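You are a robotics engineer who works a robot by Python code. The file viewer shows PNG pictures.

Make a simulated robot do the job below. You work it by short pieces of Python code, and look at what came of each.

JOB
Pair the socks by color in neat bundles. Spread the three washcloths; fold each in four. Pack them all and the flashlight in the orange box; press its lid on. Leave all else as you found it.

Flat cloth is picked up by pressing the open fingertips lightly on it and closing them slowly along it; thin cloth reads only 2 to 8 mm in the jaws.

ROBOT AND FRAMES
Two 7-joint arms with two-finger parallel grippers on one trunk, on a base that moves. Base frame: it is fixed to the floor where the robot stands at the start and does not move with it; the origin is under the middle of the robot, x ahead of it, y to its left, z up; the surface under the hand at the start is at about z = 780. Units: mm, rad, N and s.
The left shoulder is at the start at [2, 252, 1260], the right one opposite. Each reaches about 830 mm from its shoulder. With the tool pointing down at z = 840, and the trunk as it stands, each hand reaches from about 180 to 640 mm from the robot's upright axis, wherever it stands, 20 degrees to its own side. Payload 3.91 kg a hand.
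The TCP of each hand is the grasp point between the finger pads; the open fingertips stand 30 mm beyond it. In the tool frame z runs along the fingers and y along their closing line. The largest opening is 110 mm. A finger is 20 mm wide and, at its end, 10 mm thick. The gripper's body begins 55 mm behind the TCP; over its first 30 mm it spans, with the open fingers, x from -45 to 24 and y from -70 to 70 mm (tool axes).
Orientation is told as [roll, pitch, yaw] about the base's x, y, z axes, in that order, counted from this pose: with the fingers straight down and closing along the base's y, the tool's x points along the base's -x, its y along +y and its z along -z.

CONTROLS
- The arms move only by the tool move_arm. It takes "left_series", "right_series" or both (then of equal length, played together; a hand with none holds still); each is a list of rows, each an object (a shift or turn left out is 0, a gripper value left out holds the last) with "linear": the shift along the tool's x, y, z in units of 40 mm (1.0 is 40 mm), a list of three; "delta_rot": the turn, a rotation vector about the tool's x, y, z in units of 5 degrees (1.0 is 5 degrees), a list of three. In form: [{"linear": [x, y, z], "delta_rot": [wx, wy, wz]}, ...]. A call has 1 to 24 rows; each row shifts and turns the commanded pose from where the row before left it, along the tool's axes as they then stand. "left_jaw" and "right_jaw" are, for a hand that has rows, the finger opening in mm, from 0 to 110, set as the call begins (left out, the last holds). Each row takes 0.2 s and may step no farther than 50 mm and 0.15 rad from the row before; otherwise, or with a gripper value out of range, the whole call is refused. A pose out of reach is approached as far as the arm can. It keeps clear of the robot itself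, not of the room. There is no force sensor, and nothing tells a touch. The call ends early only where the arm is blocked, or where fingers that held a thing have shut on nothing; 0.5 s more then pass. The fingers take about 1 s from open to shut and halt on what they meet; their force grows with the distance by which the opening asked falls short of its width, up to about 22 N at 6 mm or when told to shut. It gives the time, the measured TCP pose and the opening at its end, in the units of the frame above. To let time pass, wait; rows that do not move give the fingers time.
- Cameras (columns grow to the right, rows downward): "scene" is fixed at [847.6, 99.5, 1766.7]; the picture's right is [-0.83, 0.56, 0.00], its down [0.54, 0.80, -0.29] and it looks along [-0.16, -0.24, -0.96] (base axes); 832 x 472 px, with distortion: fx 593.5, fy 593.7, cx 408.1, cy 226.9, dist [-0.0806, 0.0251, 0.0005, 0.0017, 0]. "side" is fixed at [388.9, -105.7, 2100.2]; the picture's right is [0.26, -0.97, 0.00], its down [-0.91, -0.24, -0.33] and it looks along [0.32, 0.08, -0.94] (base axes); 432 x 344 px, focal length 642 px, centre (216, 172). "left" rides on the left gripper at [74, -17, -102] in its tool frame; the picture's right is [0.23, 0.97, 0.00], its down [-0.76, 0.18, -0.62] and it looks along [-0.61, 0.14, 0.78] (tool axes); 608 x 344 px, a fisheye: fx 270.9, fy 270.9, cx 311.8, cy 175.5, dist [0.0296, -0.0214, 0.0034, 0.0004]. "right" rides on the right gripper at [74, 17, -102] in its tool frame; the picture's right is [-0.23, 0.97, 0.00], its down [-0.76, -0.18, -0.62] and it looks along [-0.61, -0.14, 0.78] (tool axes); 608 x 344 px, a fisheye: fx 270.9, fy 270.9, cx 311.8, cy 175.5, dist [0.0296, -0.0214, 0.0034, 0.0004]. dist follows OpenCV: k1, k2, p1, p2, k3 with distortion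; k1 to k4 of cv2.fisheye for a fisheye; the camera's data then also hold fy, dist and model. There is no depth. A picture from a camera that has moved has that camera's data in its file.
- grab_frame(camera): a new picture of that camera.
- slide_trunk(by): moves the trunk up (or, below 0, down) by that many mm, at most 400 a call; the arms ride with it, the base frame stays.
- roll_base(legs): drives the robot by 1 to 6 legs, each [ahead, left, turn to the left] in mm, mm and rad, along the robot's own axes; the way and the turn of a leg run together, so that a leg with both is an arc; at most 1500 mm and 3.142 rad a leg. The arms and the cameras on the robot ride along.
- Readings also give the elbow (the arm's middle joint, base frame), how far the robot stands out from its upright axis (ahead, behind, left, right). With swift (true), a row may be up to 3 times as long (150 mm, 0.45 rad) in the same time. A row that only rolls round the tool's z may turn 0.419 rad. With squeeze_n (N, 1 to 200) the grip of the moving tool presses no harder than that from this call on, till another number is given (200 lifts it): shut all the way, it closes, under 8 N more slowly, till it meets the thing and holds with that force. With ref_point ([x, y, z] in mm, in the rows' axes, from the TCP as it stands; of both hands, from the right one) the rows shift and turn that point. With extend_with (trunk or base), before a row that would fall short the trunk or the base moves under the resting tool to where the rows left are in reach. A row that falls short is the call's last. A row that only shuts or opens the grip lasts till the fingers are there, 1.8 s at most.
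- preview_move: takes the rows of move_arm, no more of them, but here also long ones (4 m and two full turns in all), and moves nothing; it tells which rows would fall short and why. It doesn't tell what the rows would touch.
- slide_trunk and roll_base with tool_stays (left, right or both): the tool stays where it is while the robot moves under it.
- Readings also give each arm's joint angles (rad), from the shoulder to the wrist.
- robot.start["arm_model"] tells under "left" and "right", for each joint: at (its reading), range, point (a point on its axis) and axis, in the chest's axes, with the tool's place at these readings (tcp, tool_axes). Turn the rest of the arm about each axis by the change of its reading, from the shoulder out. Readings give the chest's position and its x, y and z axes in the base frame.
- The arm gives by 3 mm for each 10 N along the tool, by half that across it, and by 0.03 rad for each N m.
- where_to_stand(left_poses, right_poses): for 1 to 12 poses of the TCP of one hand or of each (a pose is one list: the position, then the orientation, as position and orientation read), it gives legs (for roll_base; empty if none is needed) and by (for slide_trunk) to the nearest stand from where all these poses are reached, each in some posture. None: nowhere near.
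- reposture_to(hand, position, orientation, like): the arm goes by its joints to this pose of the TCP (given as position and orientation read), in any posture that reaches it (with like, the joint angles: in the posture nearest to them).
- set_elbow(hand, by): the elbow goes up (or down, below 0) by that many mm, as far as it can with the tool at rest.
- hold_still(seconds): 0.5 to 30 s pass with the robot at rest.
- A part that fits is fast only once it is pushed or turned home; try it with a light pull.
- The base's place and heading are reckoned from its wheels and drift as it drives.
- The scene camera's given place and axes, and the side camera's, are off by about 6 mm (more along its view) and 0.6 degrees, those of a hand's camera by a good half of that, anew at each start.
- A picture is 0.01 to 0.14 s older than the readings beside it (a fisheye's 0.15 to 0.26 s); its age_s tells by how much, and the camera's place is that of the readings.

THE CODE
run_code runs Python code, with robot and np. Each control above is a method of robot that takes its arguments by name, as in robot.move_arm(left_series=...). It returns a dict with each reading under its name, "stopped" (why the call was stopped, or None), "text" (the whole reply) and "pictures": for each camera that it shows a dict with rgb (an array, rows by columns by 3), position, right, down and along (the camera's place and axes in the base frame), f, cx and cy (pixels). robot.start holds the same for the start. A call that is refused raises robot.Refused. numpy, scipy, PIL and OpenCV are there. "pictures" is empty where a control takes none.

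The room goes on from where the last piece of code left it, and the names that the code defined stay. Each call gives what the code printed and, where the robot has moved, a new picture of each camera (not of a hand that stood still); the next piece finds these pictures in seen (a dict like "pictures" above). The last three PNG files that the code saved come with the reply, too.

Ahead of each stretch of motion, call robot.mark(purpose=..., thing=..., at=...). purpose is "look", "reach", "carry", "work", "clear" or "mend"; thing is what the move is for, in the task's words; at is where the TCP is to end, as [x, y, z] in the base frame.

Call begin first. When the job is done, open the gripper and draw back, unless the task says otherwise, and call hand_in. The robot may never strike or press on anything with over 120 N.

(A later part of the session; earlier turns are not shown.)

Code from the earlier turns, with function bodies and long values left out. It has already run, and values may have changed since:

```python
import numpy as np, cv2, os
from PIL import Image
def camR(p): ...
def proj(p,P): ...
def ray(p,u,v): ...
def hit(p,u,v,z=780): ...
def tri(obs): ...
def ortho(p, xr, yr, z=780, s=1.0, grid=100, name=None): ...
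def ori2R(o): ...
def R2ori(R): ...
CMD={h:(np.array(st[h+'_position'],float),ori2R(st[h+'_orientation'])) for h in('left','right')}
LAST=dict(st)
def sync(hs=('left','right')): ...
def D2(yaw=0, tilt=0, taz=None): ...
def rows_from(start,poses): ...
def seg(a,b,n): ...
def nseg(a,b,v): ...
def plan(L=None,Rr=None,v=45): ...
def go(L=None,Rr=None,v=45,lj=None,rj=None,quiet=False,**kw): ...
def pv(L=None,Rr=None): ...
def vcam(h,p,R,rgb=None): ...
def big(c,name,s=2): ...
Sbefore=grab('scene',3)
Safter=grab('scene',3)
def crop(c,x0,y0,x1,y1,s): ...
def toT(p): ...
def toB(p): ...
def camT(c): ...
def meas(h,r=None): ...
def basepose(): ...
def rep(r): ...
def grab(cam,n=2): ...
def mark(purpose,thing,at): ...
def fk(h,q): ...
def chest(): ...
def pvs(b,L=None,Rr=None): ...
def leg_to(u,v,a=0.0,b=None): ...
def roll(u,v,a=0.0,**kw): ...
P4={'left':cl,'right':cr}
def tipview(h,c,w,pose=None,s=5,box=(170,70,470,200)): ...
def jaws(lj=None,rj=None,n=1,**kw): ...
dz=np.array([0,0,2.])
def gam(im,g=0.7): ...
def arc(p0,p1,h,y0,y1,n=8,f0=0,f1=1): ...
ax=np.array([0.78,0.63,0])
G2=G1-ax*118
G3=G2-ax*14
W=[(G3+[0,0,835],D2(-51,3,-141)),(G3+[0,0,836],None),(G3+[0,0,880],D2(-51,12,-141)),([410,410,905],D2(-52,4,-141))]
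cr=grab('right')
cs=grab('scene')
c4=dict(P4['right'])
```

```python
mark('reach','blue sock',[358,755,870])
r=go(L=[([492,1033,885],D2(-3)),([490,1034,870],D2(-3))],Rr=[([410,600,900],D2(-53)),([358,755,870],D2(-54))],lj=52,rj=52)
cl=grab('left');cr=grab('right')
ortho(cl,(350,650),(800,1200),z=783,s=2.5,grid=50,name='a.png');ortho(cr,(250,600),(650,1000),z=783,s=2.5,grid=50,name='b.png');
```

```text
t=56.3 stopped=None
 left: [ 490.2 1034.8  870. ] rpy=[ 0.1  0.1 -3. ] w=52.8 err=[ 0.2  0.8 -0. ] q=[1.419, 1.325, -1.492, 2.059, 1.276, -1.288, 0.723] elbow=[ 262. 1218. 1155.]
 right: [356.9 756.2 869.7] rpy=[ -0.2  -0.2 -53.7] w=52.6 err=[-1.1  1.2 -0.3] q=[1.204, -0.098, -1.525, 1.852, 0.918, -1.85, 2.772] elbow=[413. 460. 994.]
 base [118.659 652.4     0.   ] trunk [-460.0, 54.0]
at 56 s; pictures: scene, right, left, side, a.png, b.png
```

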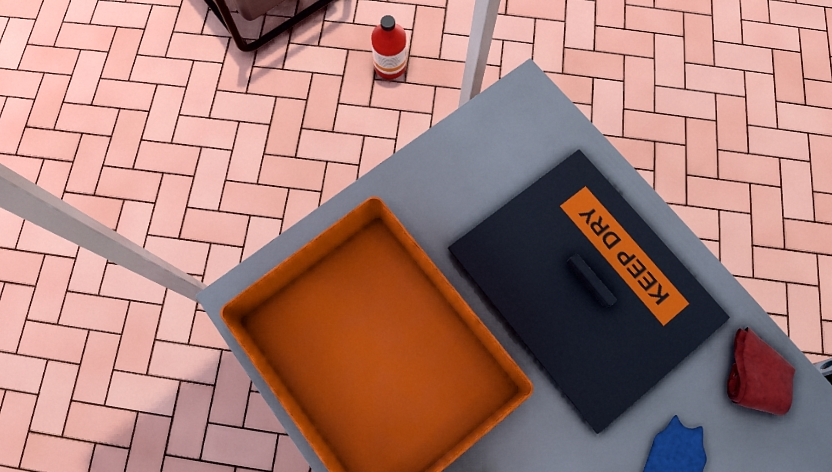

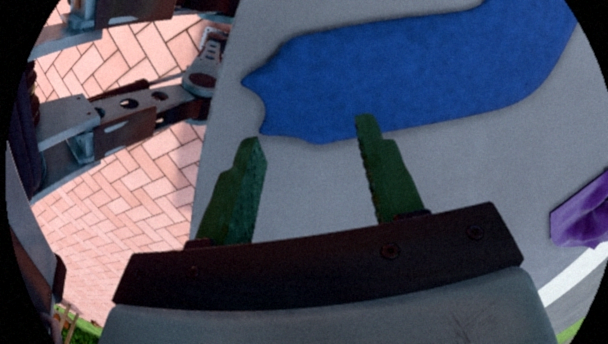

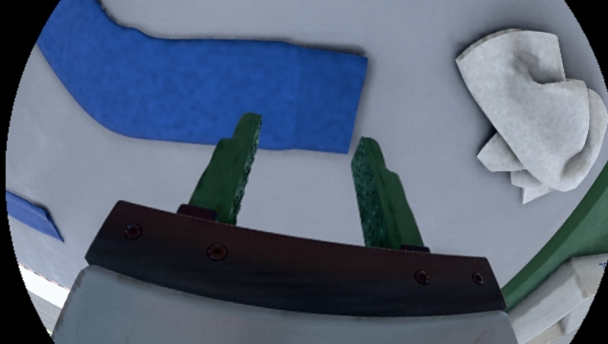

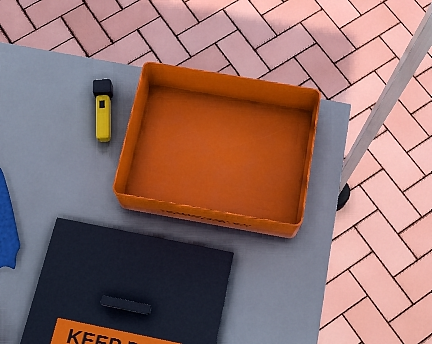

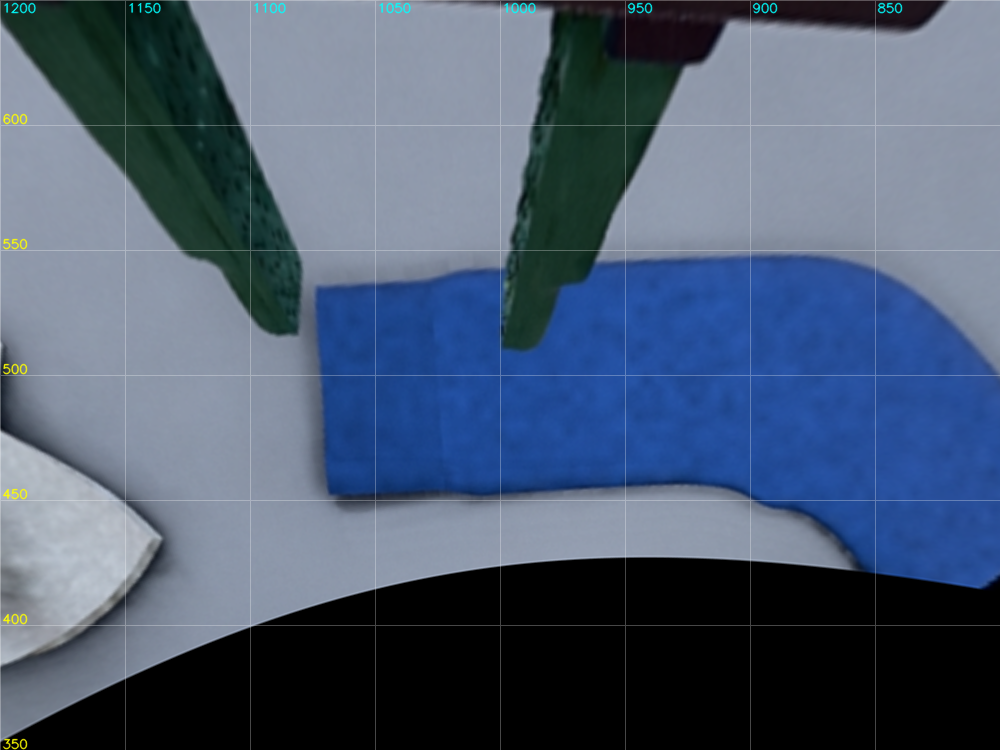

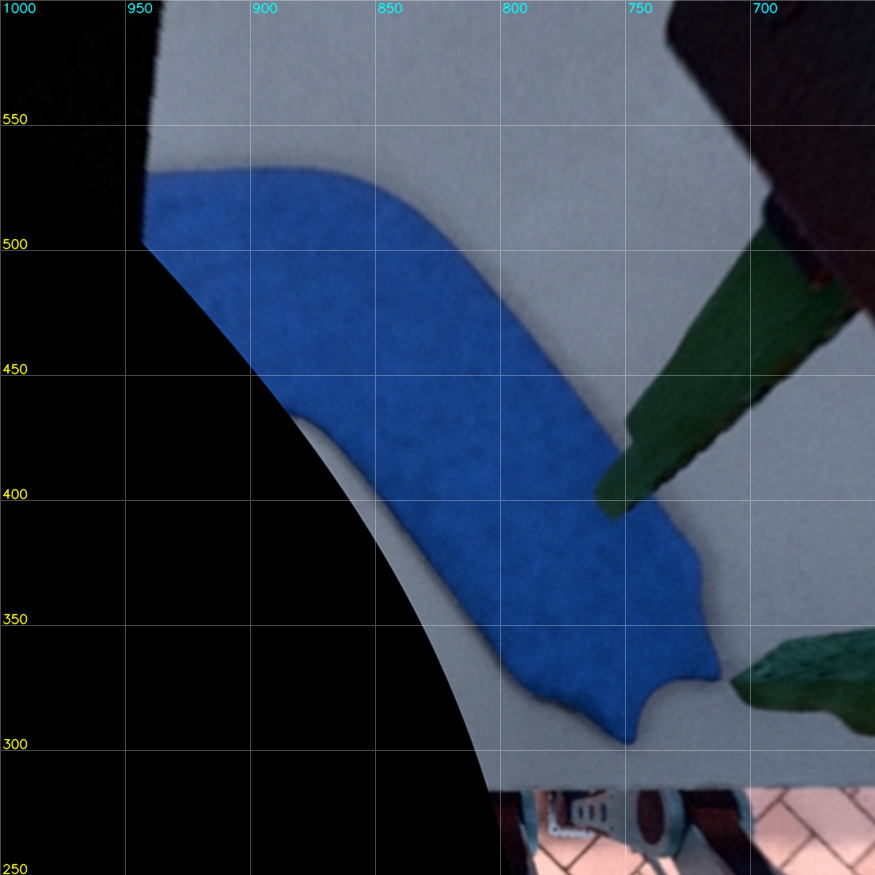

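```python
aL=np.array([-0.05,1,0]); aR=np.array([-0.8,-0.6,0])
gl=np.array([487,1033,0.]); gr=np.array([356,763,0.])
r=go(L=[(gl+[0,0,821],D2(-3)),(gl+[0,0,809],None)],Rr=[(gr+[0,0,817],D2(-53)),(gr+[0,0,805],None)],v=[25,6])
def errz(h): return meas(h)[0][2]-CMD[h][0][2]
if errz('left')>1.3 and errz('right')>1.3:
    gl2=gl-aL*22; gr2=gr-aR*22
    r=go(L=[(gl2+[0,0,809],None)]*4,Rr=[(gr2+[0,0,805],None)]*4,v=30,lj=0,rj=0)
```

```text
t=58.0 stopped=None
 left: [ 487.7 1033.   813.1] rpy=[ 0.3 -0.2 -3. ] w=51.6 err=[ 0.7 -0.   4.1] q=[1.358, 1.257, -1.59, 1.965, 1.183, -1.155, 0.744] elbow=[ 274. 1210. 1137.]
 right: [354.7 763.5 810. ] rpy=[  0.1   0.1 -52.9] w=52.3 err=[-1.3  0.5  5. ] q=[1.131, -0.091, -1.609, 1.728, 0.817, -1.714, 2.7] elbow=[396. 458. 976.]
 base [118.659 652.4     0.   ] trunk [-460.0, 54.0]
t=59.4 stopped=None
 left: [ 489.1 1010.9  813.1] rpy=[ 0.3 -0.5 -3. ] w=4.8 err=[ 1.  -0.1  4.1] q=[1.358, 1.218, -1.585, 1.995, 1.154, -1.18, 0.812] elbow=[ 285. 1205. 1130.]
 right: [372.5 777.3 810. ] rpy=[  0.5   0.3 -52.5] w=4.1 err=[-1.1  1.1  5. ] q=[1.164, -0.122, -1.599, 1.653, 0.84, -1.677, 2.653] elbow=[401. 469. 984.]
 base [118.659 652.4     0.   ] trunk [-460.0, 54.0]
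at 59 s; pictures: scene, right, left, side
```

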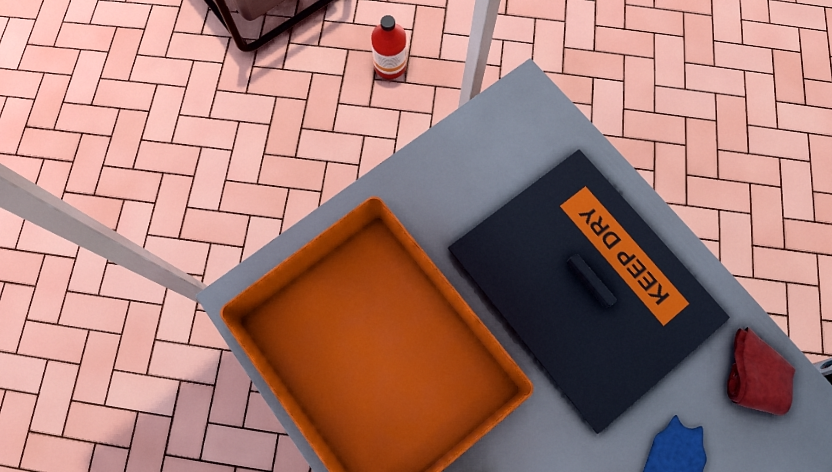

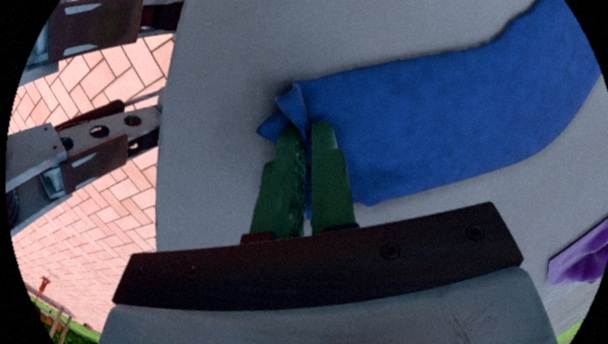

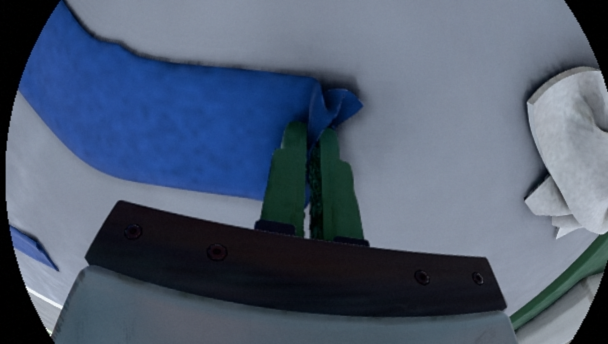

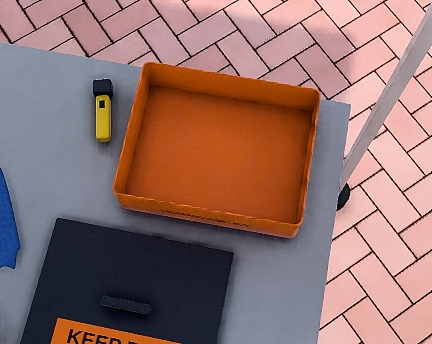

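```python
mark('carry','blue sock',[775,550,935])
hv=np.array([80,103,0.])
m1=np.array([432,894,865.]); m2=np.array([520,760,935.]); m3=np.array([630,585,935.])
h0=np.array([57,116,0.])
r=go(L=[(m1+h0+dz,None),(m2+(h0+hv)/2+dz,D2(0)),(m3+hv+dz,D2(3))],Rr=[(m1-h0-dz,None),(m2-(h0+hv)/2-dz,D2(-56)),(m3-hv-dz,D2(-59))],v=[20,35,40])
r=roll(180,520)
cl=grab('left');cr=grab('right')
ortho(cl,(550,900),(350,750),z=783,s=2.5,grid=50,name='a.png');ortho(cr,(450,800),(250,600),z=783,s=2.5,grid=50,name='b.png');
```

```text
t=63.0 stopped=None
 left: [710.2 689.1 936.6] rpy=[ 0.2 -0.1  2.9] w=4.6 err=[ 0.2  1.1 -0.4] q=[1.702, 0.094, -1.457, 0.97, 1.353, -1.539, 0.923] elbow=[ 490.  903. 1143.]
 right: [550.  483.5 933.5] rpy=[ -0.1  -0.4 -58.8] w=3.6 err=[0.  1.5 0.5] q=[1.468, 0.691, -1.295, 1.958, 1.258, -1.689, 2.229] elbow=[ 413.  209. 1098.]
 base [118.665 652.499   0.   ] trunk [-460.0, 54.0]
leg [  61.33 -132.5     0.  ] took 2.0
t=65.0 stopped=None
 left: [768.8 558.2 936.7] rpy=[ 0.1 -0.2  2.9] w=4.6 err=[0. 0. 0.] q=[1.702, 0.096, -1.457, 0.972, 1.353, -1.538, 0.923] elbow=[ 549.  773. 1143.]
 right: [608.9 353.  934. ] rpy=[ -0.1  -0.2 -58.8] w=3.6 err=[0. 0. 0.] q=[1.468, 0.691, -1.293, 1.958, 1.26, -1.689, 2.227] elbow=[ 472.   78. 1097.]
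 base [1.78378e+02 5.19381e+02 1.00000e-03] trunk [-461.0, 53.0]
at 65 s; pictures: scene, right, left, side, a.png, b.png
```

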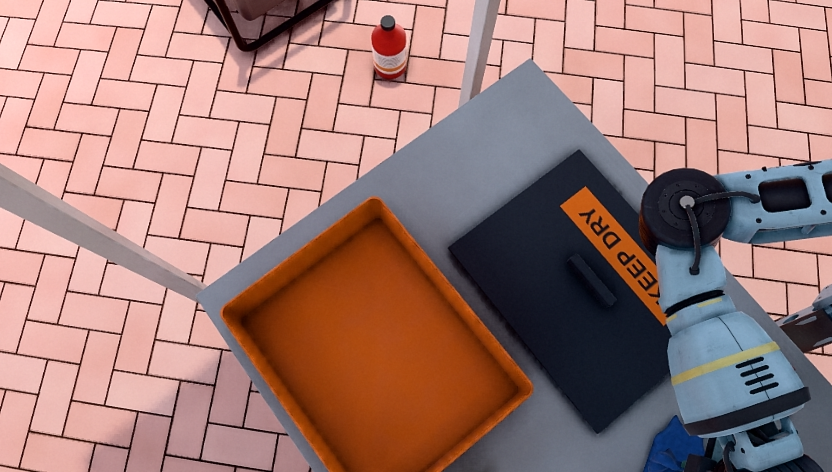

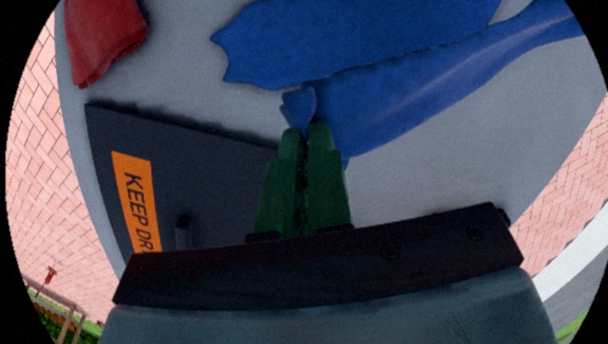

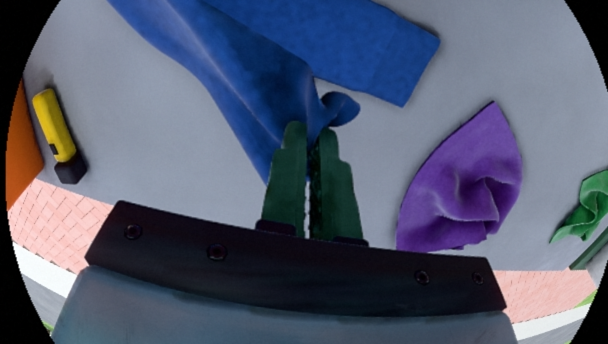

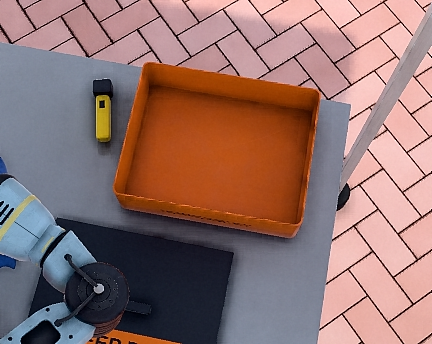

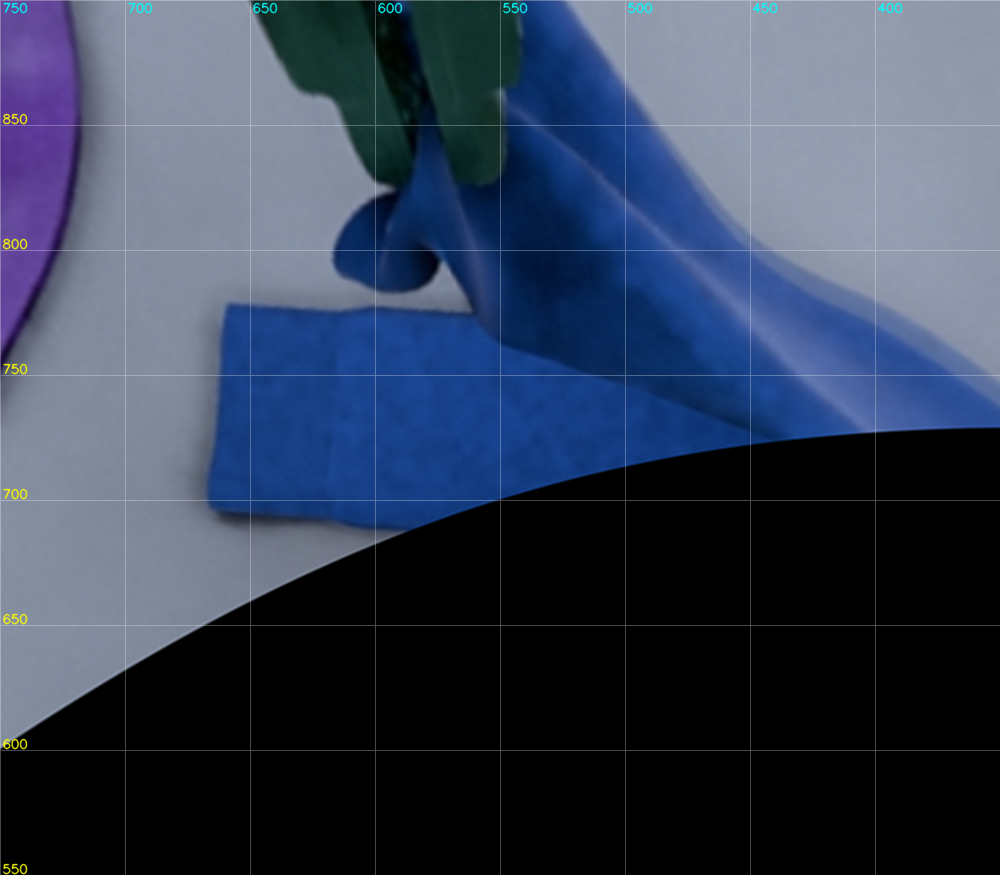

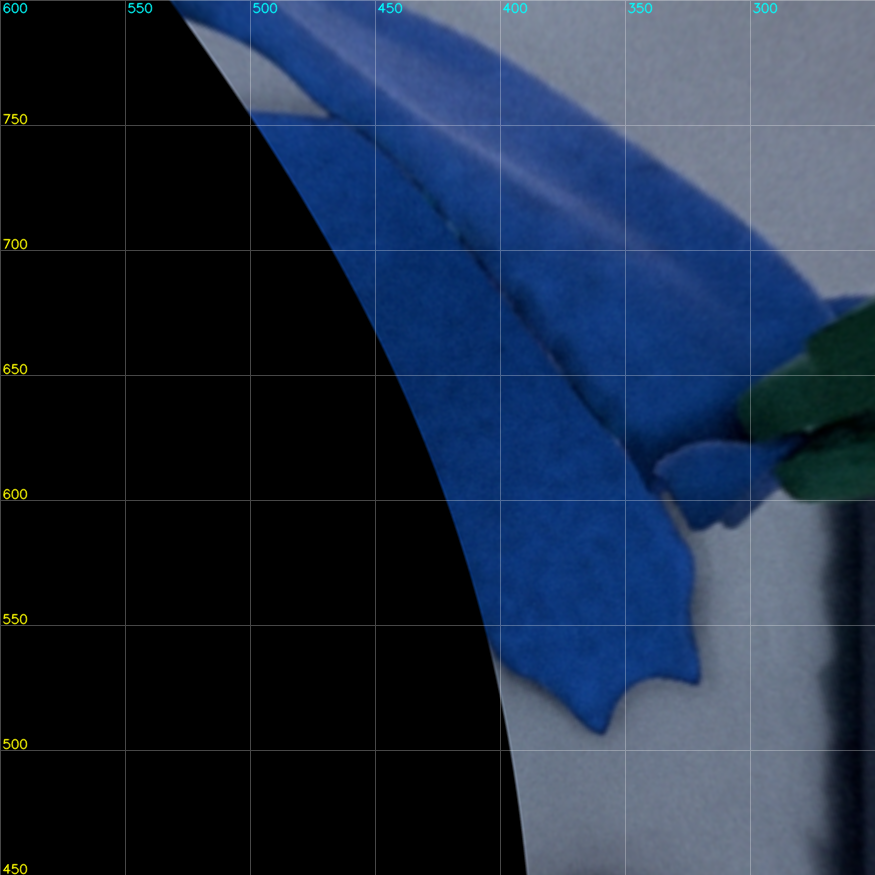

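```python
mid=np.array([651,492,0.]); hv=np.array([72,110,0.]); pp=np.array([0.84,-0.55,0])
mids=[mid+pp*d+[0,0,z] for d,z in((74,930),(56,901),(27,872),(6,846),(0,828),(0,818))]
mark('carry','blue sock',mids[-1]+hv)
WL=[(m+hv+dz,D2(y)) for m,y in zip(mids,(-3,-8,-10,-10,-10,-10))]; WR=[(m-hv-dz,D2(-58)) for m in mids]
pv(WL,WR)
r=go(L=WL,Rr=WR,v=[25,20,20,20,15,8])
cl=grab('left');cr=grab('right')
ortho(cl,(600,900),(350,750),z=785,s=2.5,grid=50,name='a.png');ortho(cr,(470,820),(250,600),z=785,s=2.5,grid=50,name='b.png');
```

```text
every row is in reach
t=68.2 stopped=None
 left: [723.3 601.8 819.4] rpy=[ 0.1 -0.1 -9.8] w=4.6 err=[ 0.3 -0.2 -0.6] q=[1.51, 0.26, -1.541, 1.18, 1.244, -1.365, 0.78] elbow=[ 526.  827. 1081.]
 right: [579.  380.8 815.6] rpy=[  0.   -0.1 -58.2] w=3.6 err=[ 0.  -1.2 -0.4] q=[1.272, 0.613, -1.424, 1.878, 1.021, -1.513, 2.258] elbow=[ 456.  100. 1040.]
 base [1.78655e+02 5.18965e+02 1.00000e-03] trunk [-461.0, 53.0]
at 68 s; pictures: scene, right, left, side, a.png, b.png
```

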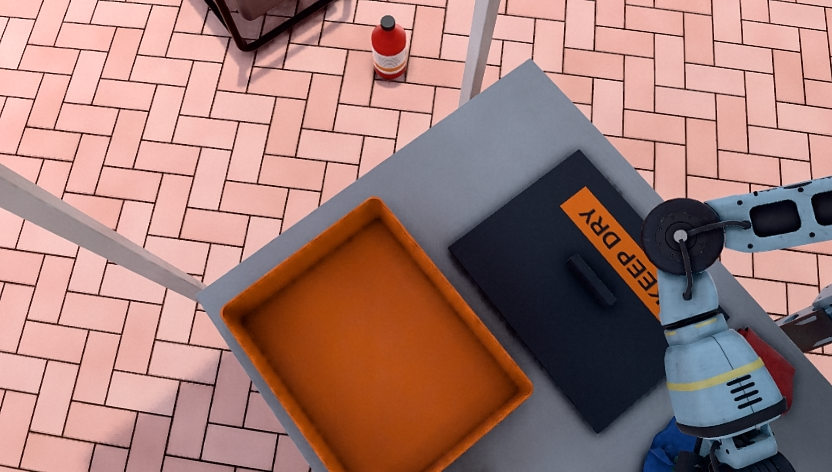

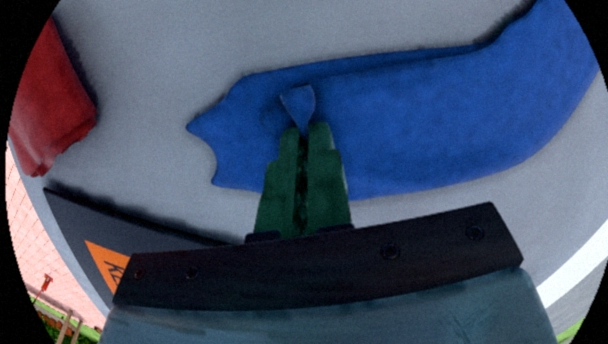

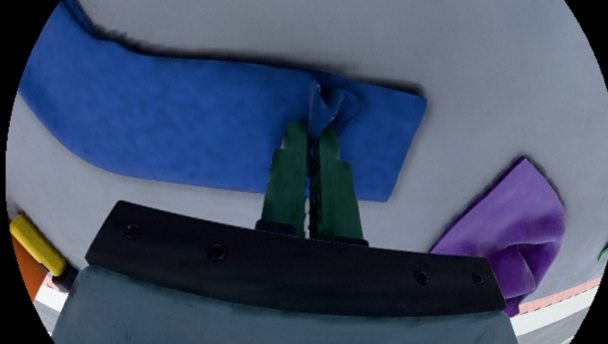

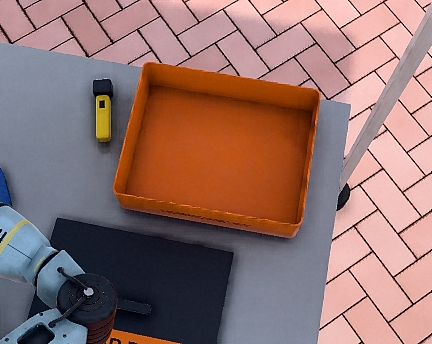

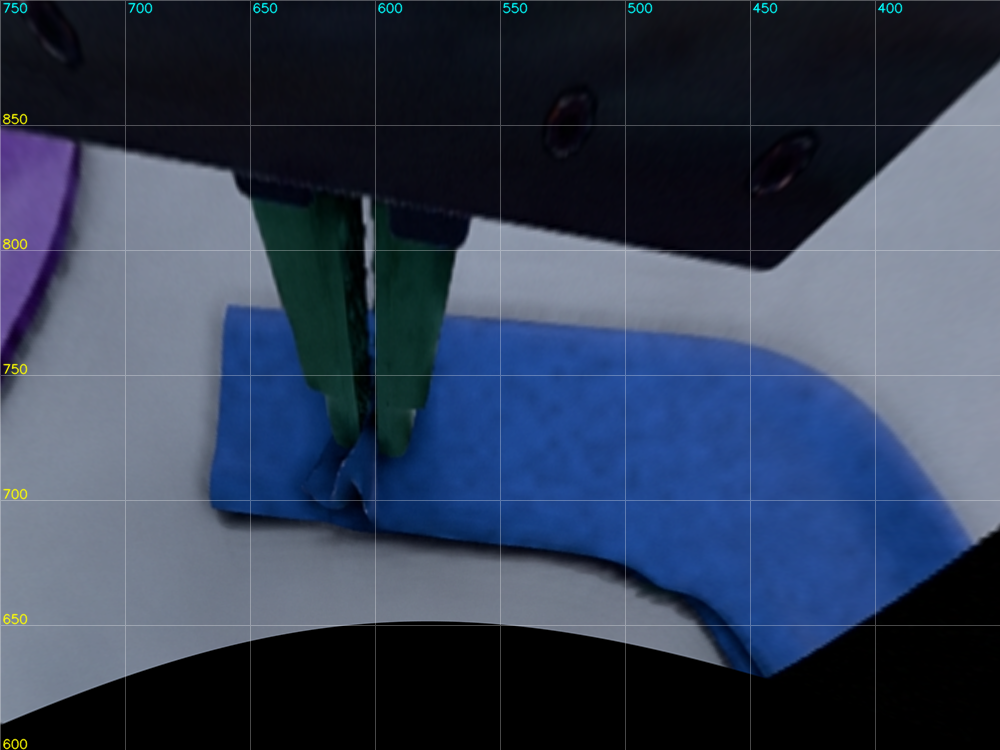

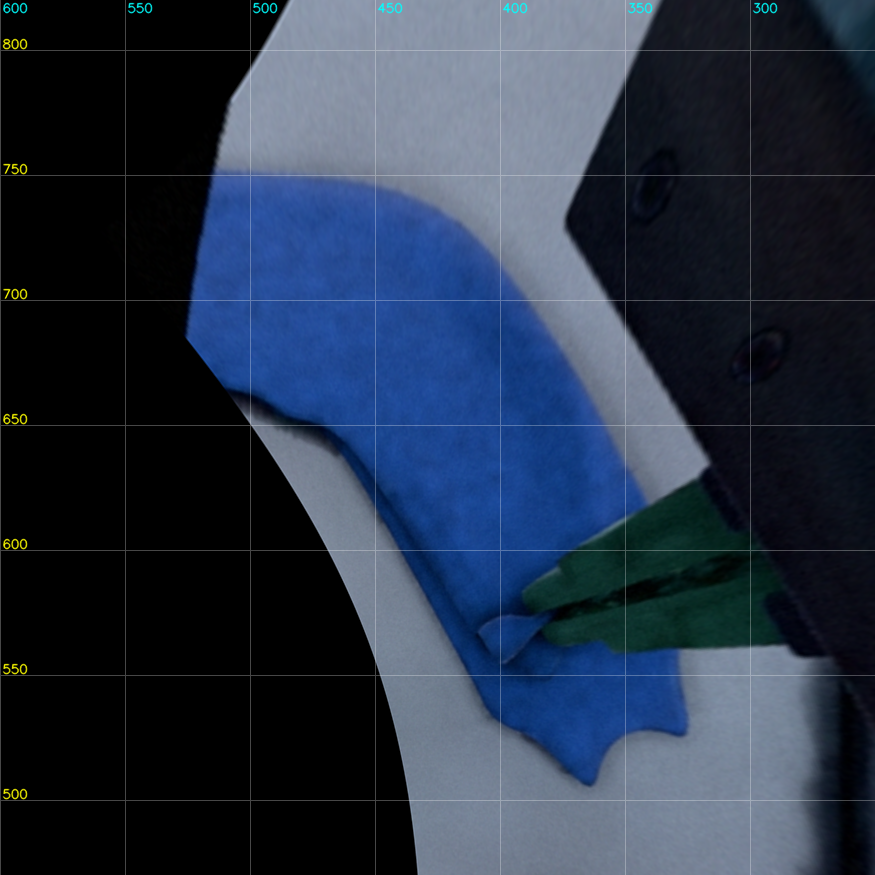

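```python
mark('clear','blue sock',[725,626,813])
aL=np.array([0.08,1,0]); aR=np.array([-0.86,-0.51,0])
gl=np.array([723,602,0.]); gr=np.array([579,382,0.])
r=go(L=[(gl+[0,0,812],D2(-8))],Rr=[(gr+[0,0,808.5],None)],v=5)
gl2=gl+aL*23; gr2=gr+aR*22
r=go(L=[(gl2+[0,0,812.5],D2(-6))]*3,Rr=[(gr2+[0,0,809],None)]*3,v=30,lj=52,rj=50)
cl=grab('left');cr=grab('right')
ortho(cl,(650,850),(500,750),z=785,s=4,grid=50,name='a.png');ortho(cr,(470,720),(250,500),z=785,s=3,grid=50,name='b.png');
```

```text
t=69.1 stopped=None
 left: [723.6 601.3 814.5] rpy=[ 0.2 -0.1 -8.1] w=4.6 err=[ 0.6 -0.7  2.5] q=[1.497, 0.251, -1.538, 1.159, 1.237, -1.36, 0.801] elbow=[ 525.  825. 1079.]
 right: [579.4 381.3 811.2] rpy=[  0.1  -0.1 -58.3] w=3.6 err=[ 0.4 -0.7  2.7] q=[1.265, 0.609, -1.428, 1.866, 1.012, -1.503, 2.251] elbow=[ 456.  101. 1038.]
 base [1.78655e+02 5.18965e+02 1.00000e-03] trunk [-461.0, 53.0]
t=69.8 stopped=None
 left: [725.1 623.7 814.3] rpy=[ 0.1 -0.3 -6. ] w=51.1 err=[ 0.3 -1.3  1.8] q=[1.492, 0.309, -1.527, 1.199, 1.232, -1.358, 0.817] elbow=[ 522.  844. 1078.]
 right: [560.7 370.6 811.2] rpy=[  0.2  -0.3 -58.2] w=49.2 err=[ 0.6 -0.2  2.2] q=[1.241, 0.66, -1.431, 1.946, 0.99, -1.506, 2.281] elbow=[ 445.   87. 1037.]
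 base [1.78661e+02 5.19065e+02 1.00000e-03] trunk [-461.0, 53.0]
at 70 s; pictures: scene, right, left, side, a.png, b.png
```

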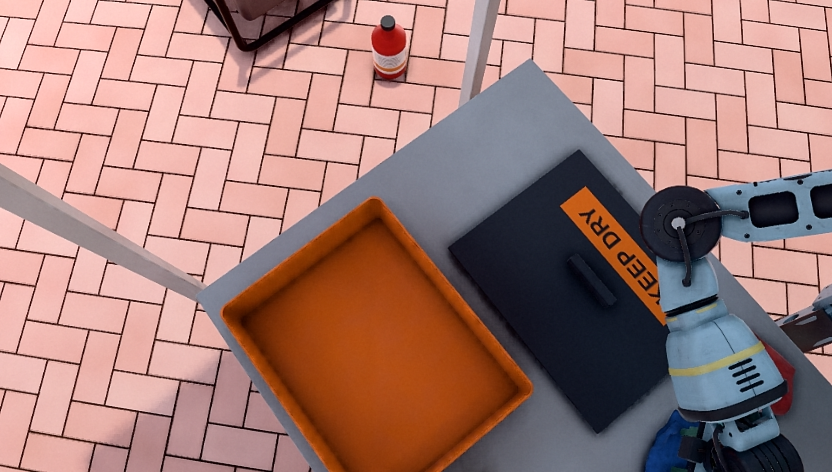

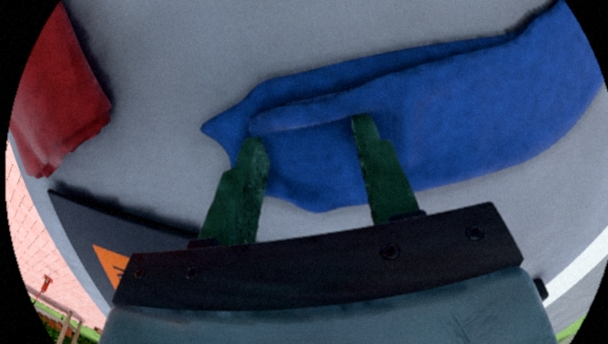

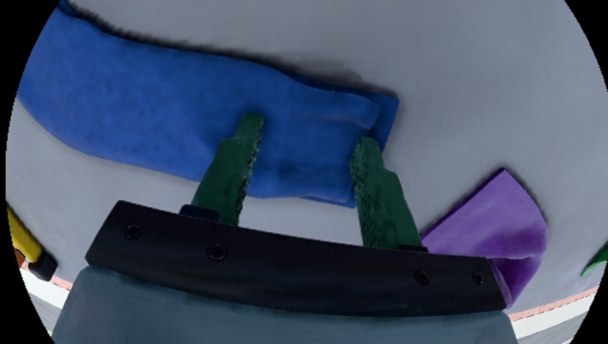

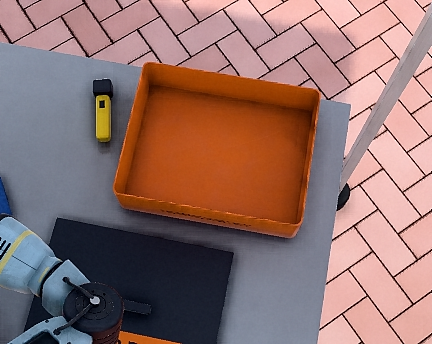

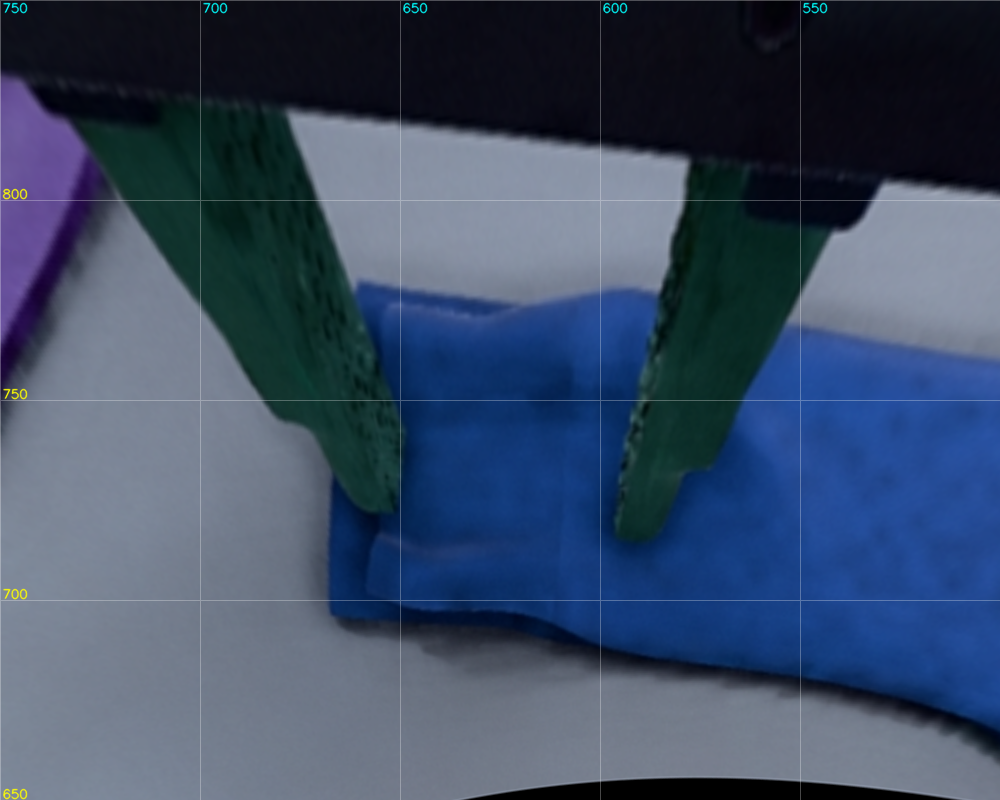

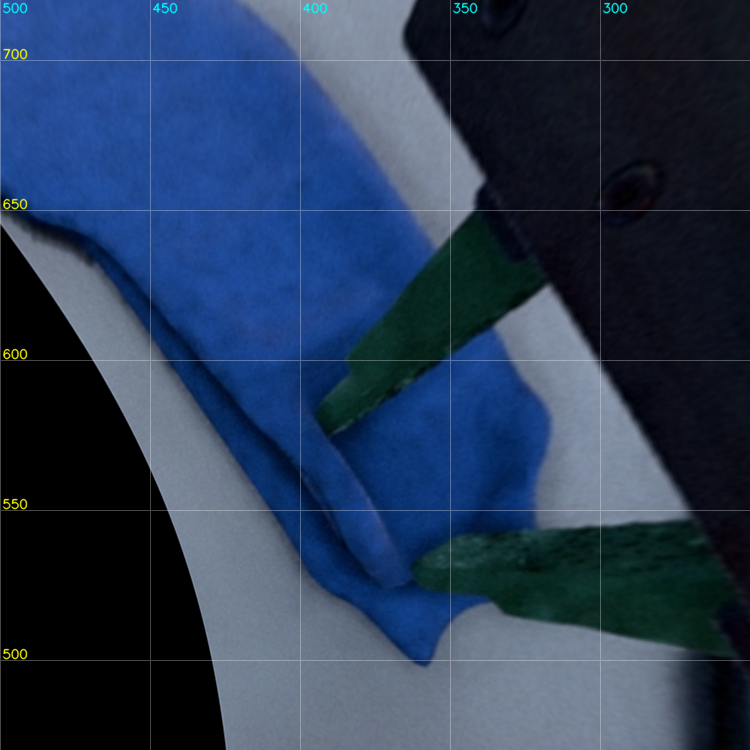

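```python
mark('reach','blue socks',[731,630,810])
Rg=D2(-5,1.5,-90)
r=go(L=[([725,625,822],None),([731,630,822],Rg),([731,630,817],None),([731,630,810],None)],
     Rr=[([560,371,840],None),([560,320,895],None),([560,210,930],None),([560,140,935],None)],v=[20,40,40,35],rj=56)
pv(L=arc([729,608,815],[566,376,829],100,-5,-59,n=6))
cl=grab('left'); ortho(cl,(650,850),(500,750),z=785,s=4,grid=50,name='a.png')
cs=grab('scene'); Image.fromarray(gam(crop(cs,600,300,832,472,4))).save('b.png')
```

```text
t=72.5 stopped=None
 left: [731.9 628.8 813.6] rpy=[-1.3 -0.1 -5.2] w=51.8 err=[ 0.9 -1.2  3.6] q=[1.504, 0.316, -1.532, 1.171, 1.269, -1.332, 0.794] elbow=[ 523.  845. 1080.]
 right: [559.3 139.3 935. ] rpy=[ -0.1   0.2 -58.2] w=56.4 err=[-0.7 -0.7 -0. ] q=[1.374, 1.326, -1.234, 2.093, 1.379, -1.48, 1.766] elbow=[ 317.  -48. 1159.]
 base [1.78661e+02 5.19065e+02 1.00000e-03] trunk [-461.0, 53.0]
every row is in reach
at 73 s; pictures: scene, right, left, side, a.png, b.png
```

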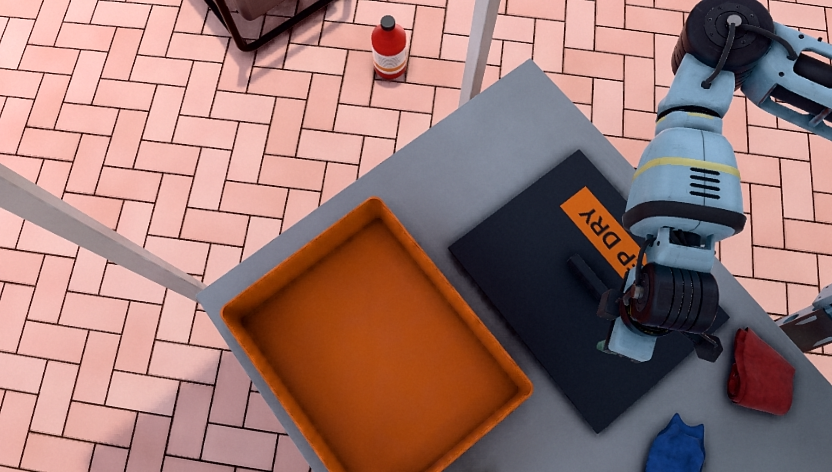

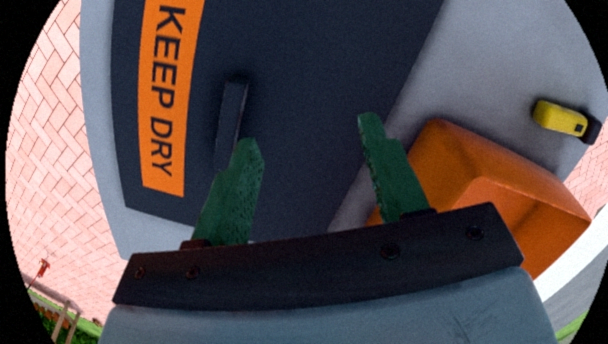

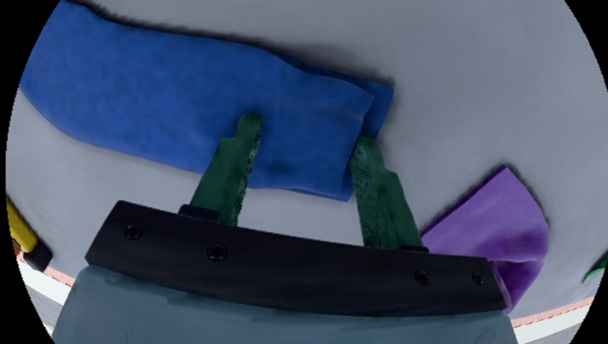

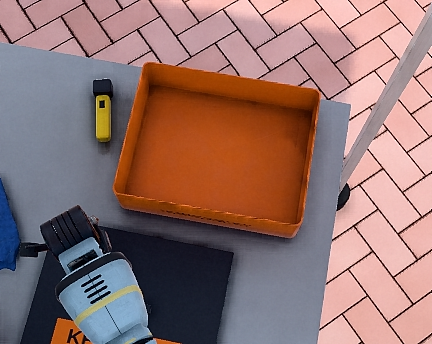

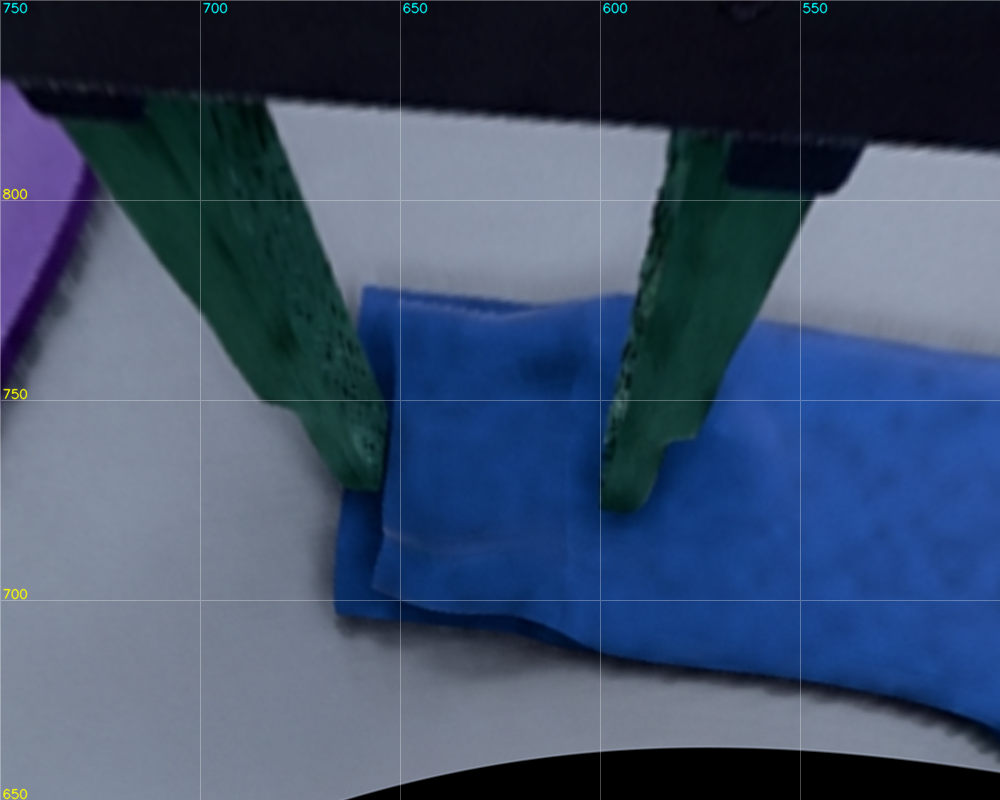

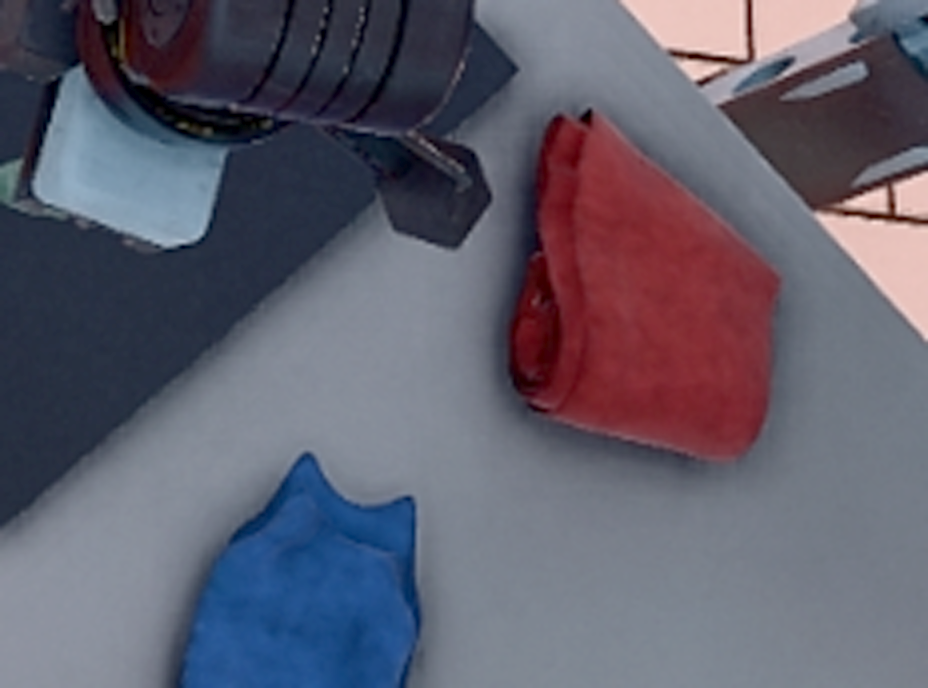

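```python
r=go(L=[([729.5,609,810],None)]*4,v=30,lj=0)
if LAST['left_grip_width']>6.5:
    mark('work','blue socks',[581,369,828])
    r=go(L=arc([729.5,609,815],[581,369,828],100,-5,-59,n=12),v=40)
cl=grab('left'); big(cl,'a.png'); ortho(cl,(470,820),(250,600),z=790,s=2.5,grid=50,name='b.png');
```

```text
t=73.8 stopped=None
 left: [730.7 607.  813.9] rpy=[-1.9 -0.5 -5.1] w=7.4 err=[ 1.2 -2.   3.9] q=[1.499, 0.272, -1.524, 1.154, 1.257, -1.332, 0.82] elbow=[ 525.  831. 1077.]
 right: [560.4 139.  934.9] rpy=[ -0.1   0.1 -58.2] w=56.4 err=[ 0.4 -1.  -0.1] q=[1.375, 1.325, -1.234, 2.091, 1.379, -1.482, 1.765] elbow=[ 318.  -48. 1158.]
 base [1.78755e+02 5.18959e+02 1.00000e-03] trunk [-461.0, 53.0]
t=76.8 stopped=None
 left: [581.4 367.4 828. ] rpy=[  0.1   0.1 -59. ] w=7.0 err=[ 0.4 -1.6 -0. ] q=[1.508, -0.248, -1.689, 1.126, 1.232, -1.398, 0.401] elbow=[ 512.  661. 1081.]
 right: [560.7 139.  934.9] rpy=[ -0.1   0.1 -58.2] w=56.4 err=[ 0.7 -1.  -0.1] q=[1.374, 1.323, -1.234, 2.089, 1.379, -1.482, 1.765] elbow=[ 318.  -48. 1159.]
 base [1.78655e+02 5.18965e+02 1.00000e-03] trunk [-461.0, 53.0]
at 77 s; pictures: scene, left, side, a.png, b.png
```

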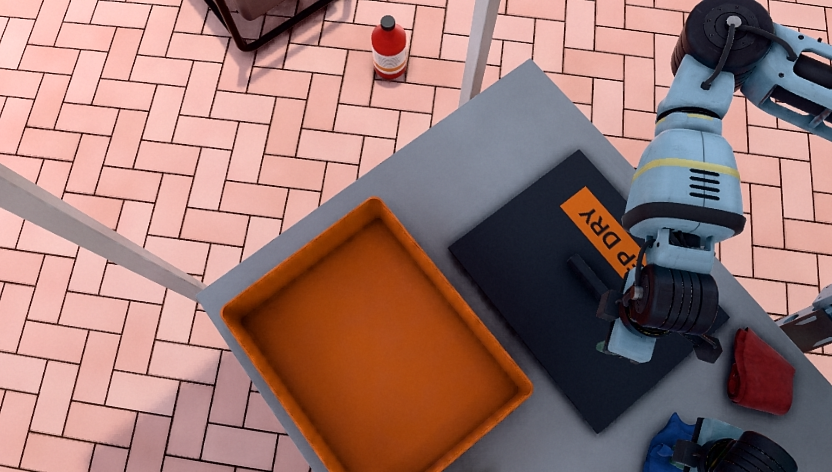

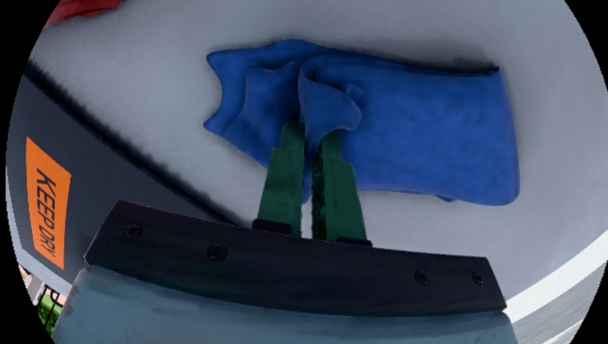

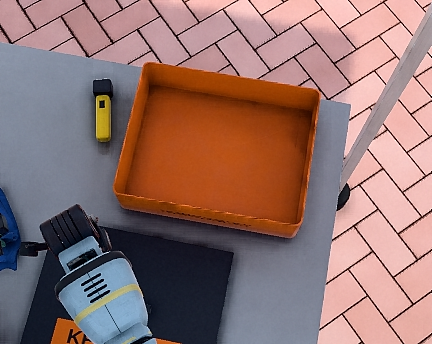

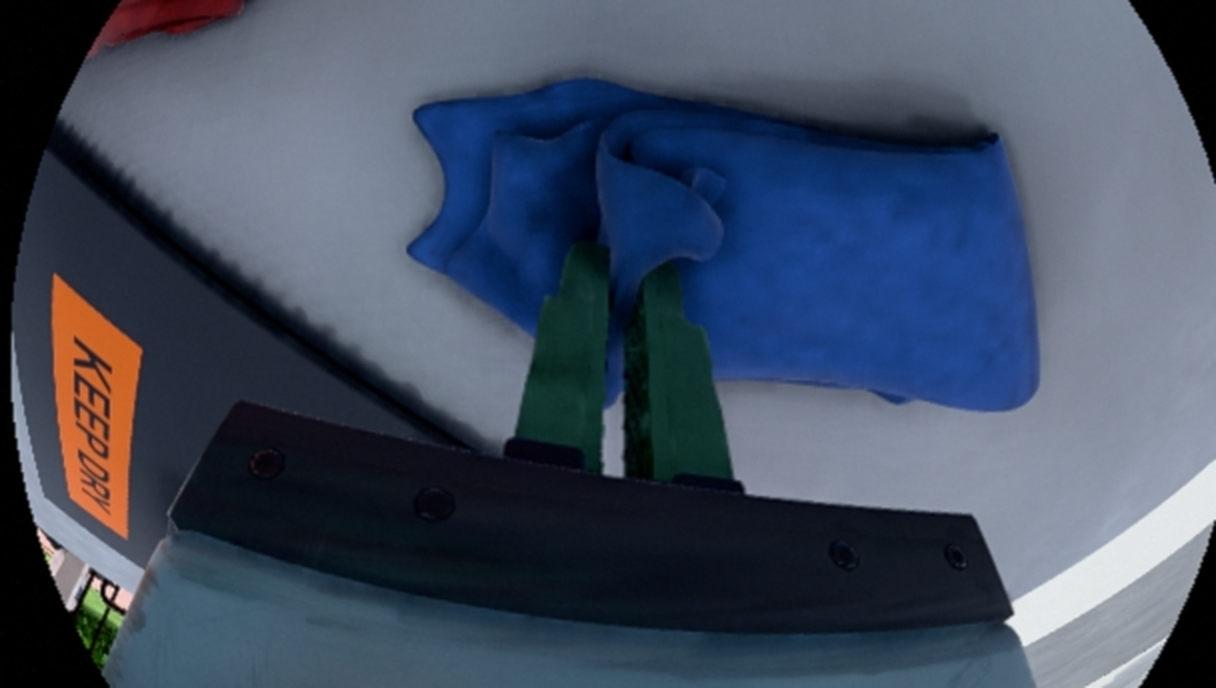

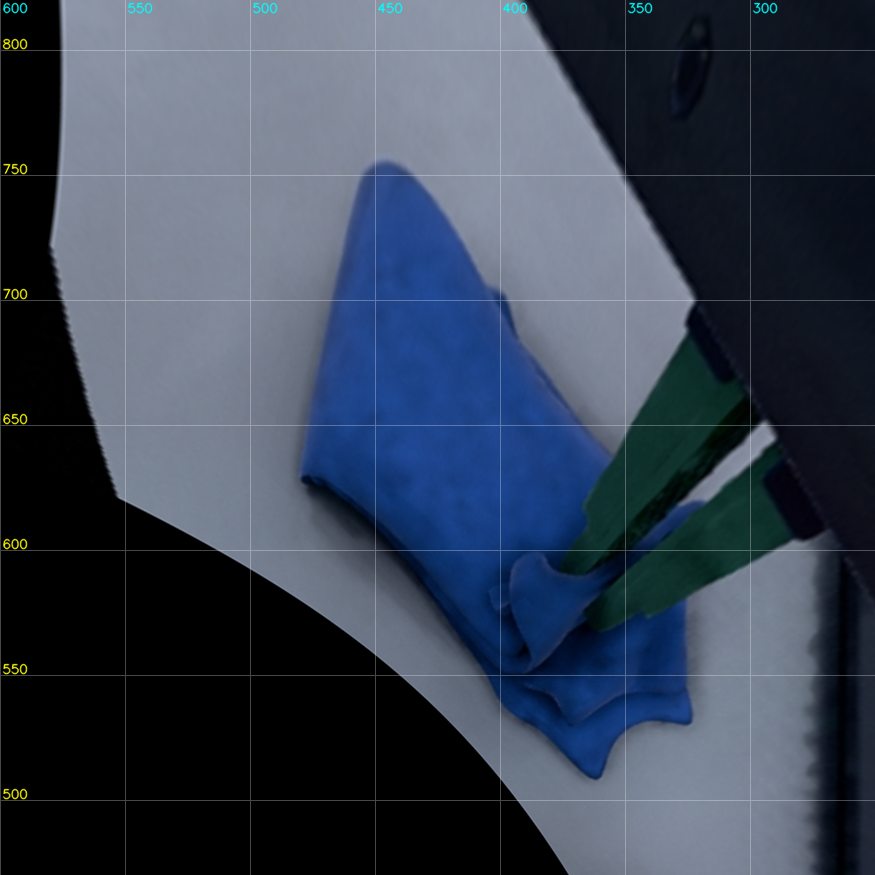

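```python
ax=np.array([0.84,0.54,0]); G2=np.array([581,369,0.]); G3=G2-ax*18
mark('reach','blue socks',[662,440,875])
W=[(G3+[0,0,830],None),(G3-ax*8+[0,0,838],None),(G3-ax*20+[0,0,872],None),([610,400,885],None),([660,440,872],D2(-57))]
r=go(L=W,v=[20,12,20,35,35],lj=40)
cl=grab('left'); big(cl,'a.png'); ortho(cl,(470,820),(250,600),z=792,s=2.5,grid=50,name='b.png');
cs=grab('scene'); Image.fromarray(gam(crop(cs,600,300,832,472,4))).save('c.png')
```

```text
t=79.0 stopped=None
 left: [660.6 439.7 871.5] rpy=[ -0.2   0.1 -57.2] w=39.8 err=[ 0.6 -0.3 -0.5] q=[1.607, -0.068, -1.602, 1.154, 1.309, -1.445, 0.25] elbow=[ 537.  719. 1108.]
 right: [560.7 139.2 934.6] rpy=[ -0.1   0.1 -58.2] w=56.4 err=[ 0.7 -0.8 -0.4] q=[1.374, 1.325, -1.234, 2.091, 1.379, -1.482, 1.765] elbow=[ 318.  -48. 1158.]
 base [1.78661e+02 5.19065e+02 1.00000e-03] trunk [-461.0, 53.0]
at 79 s; pictures: scene, left, side, a.png, b.png, c.png
```

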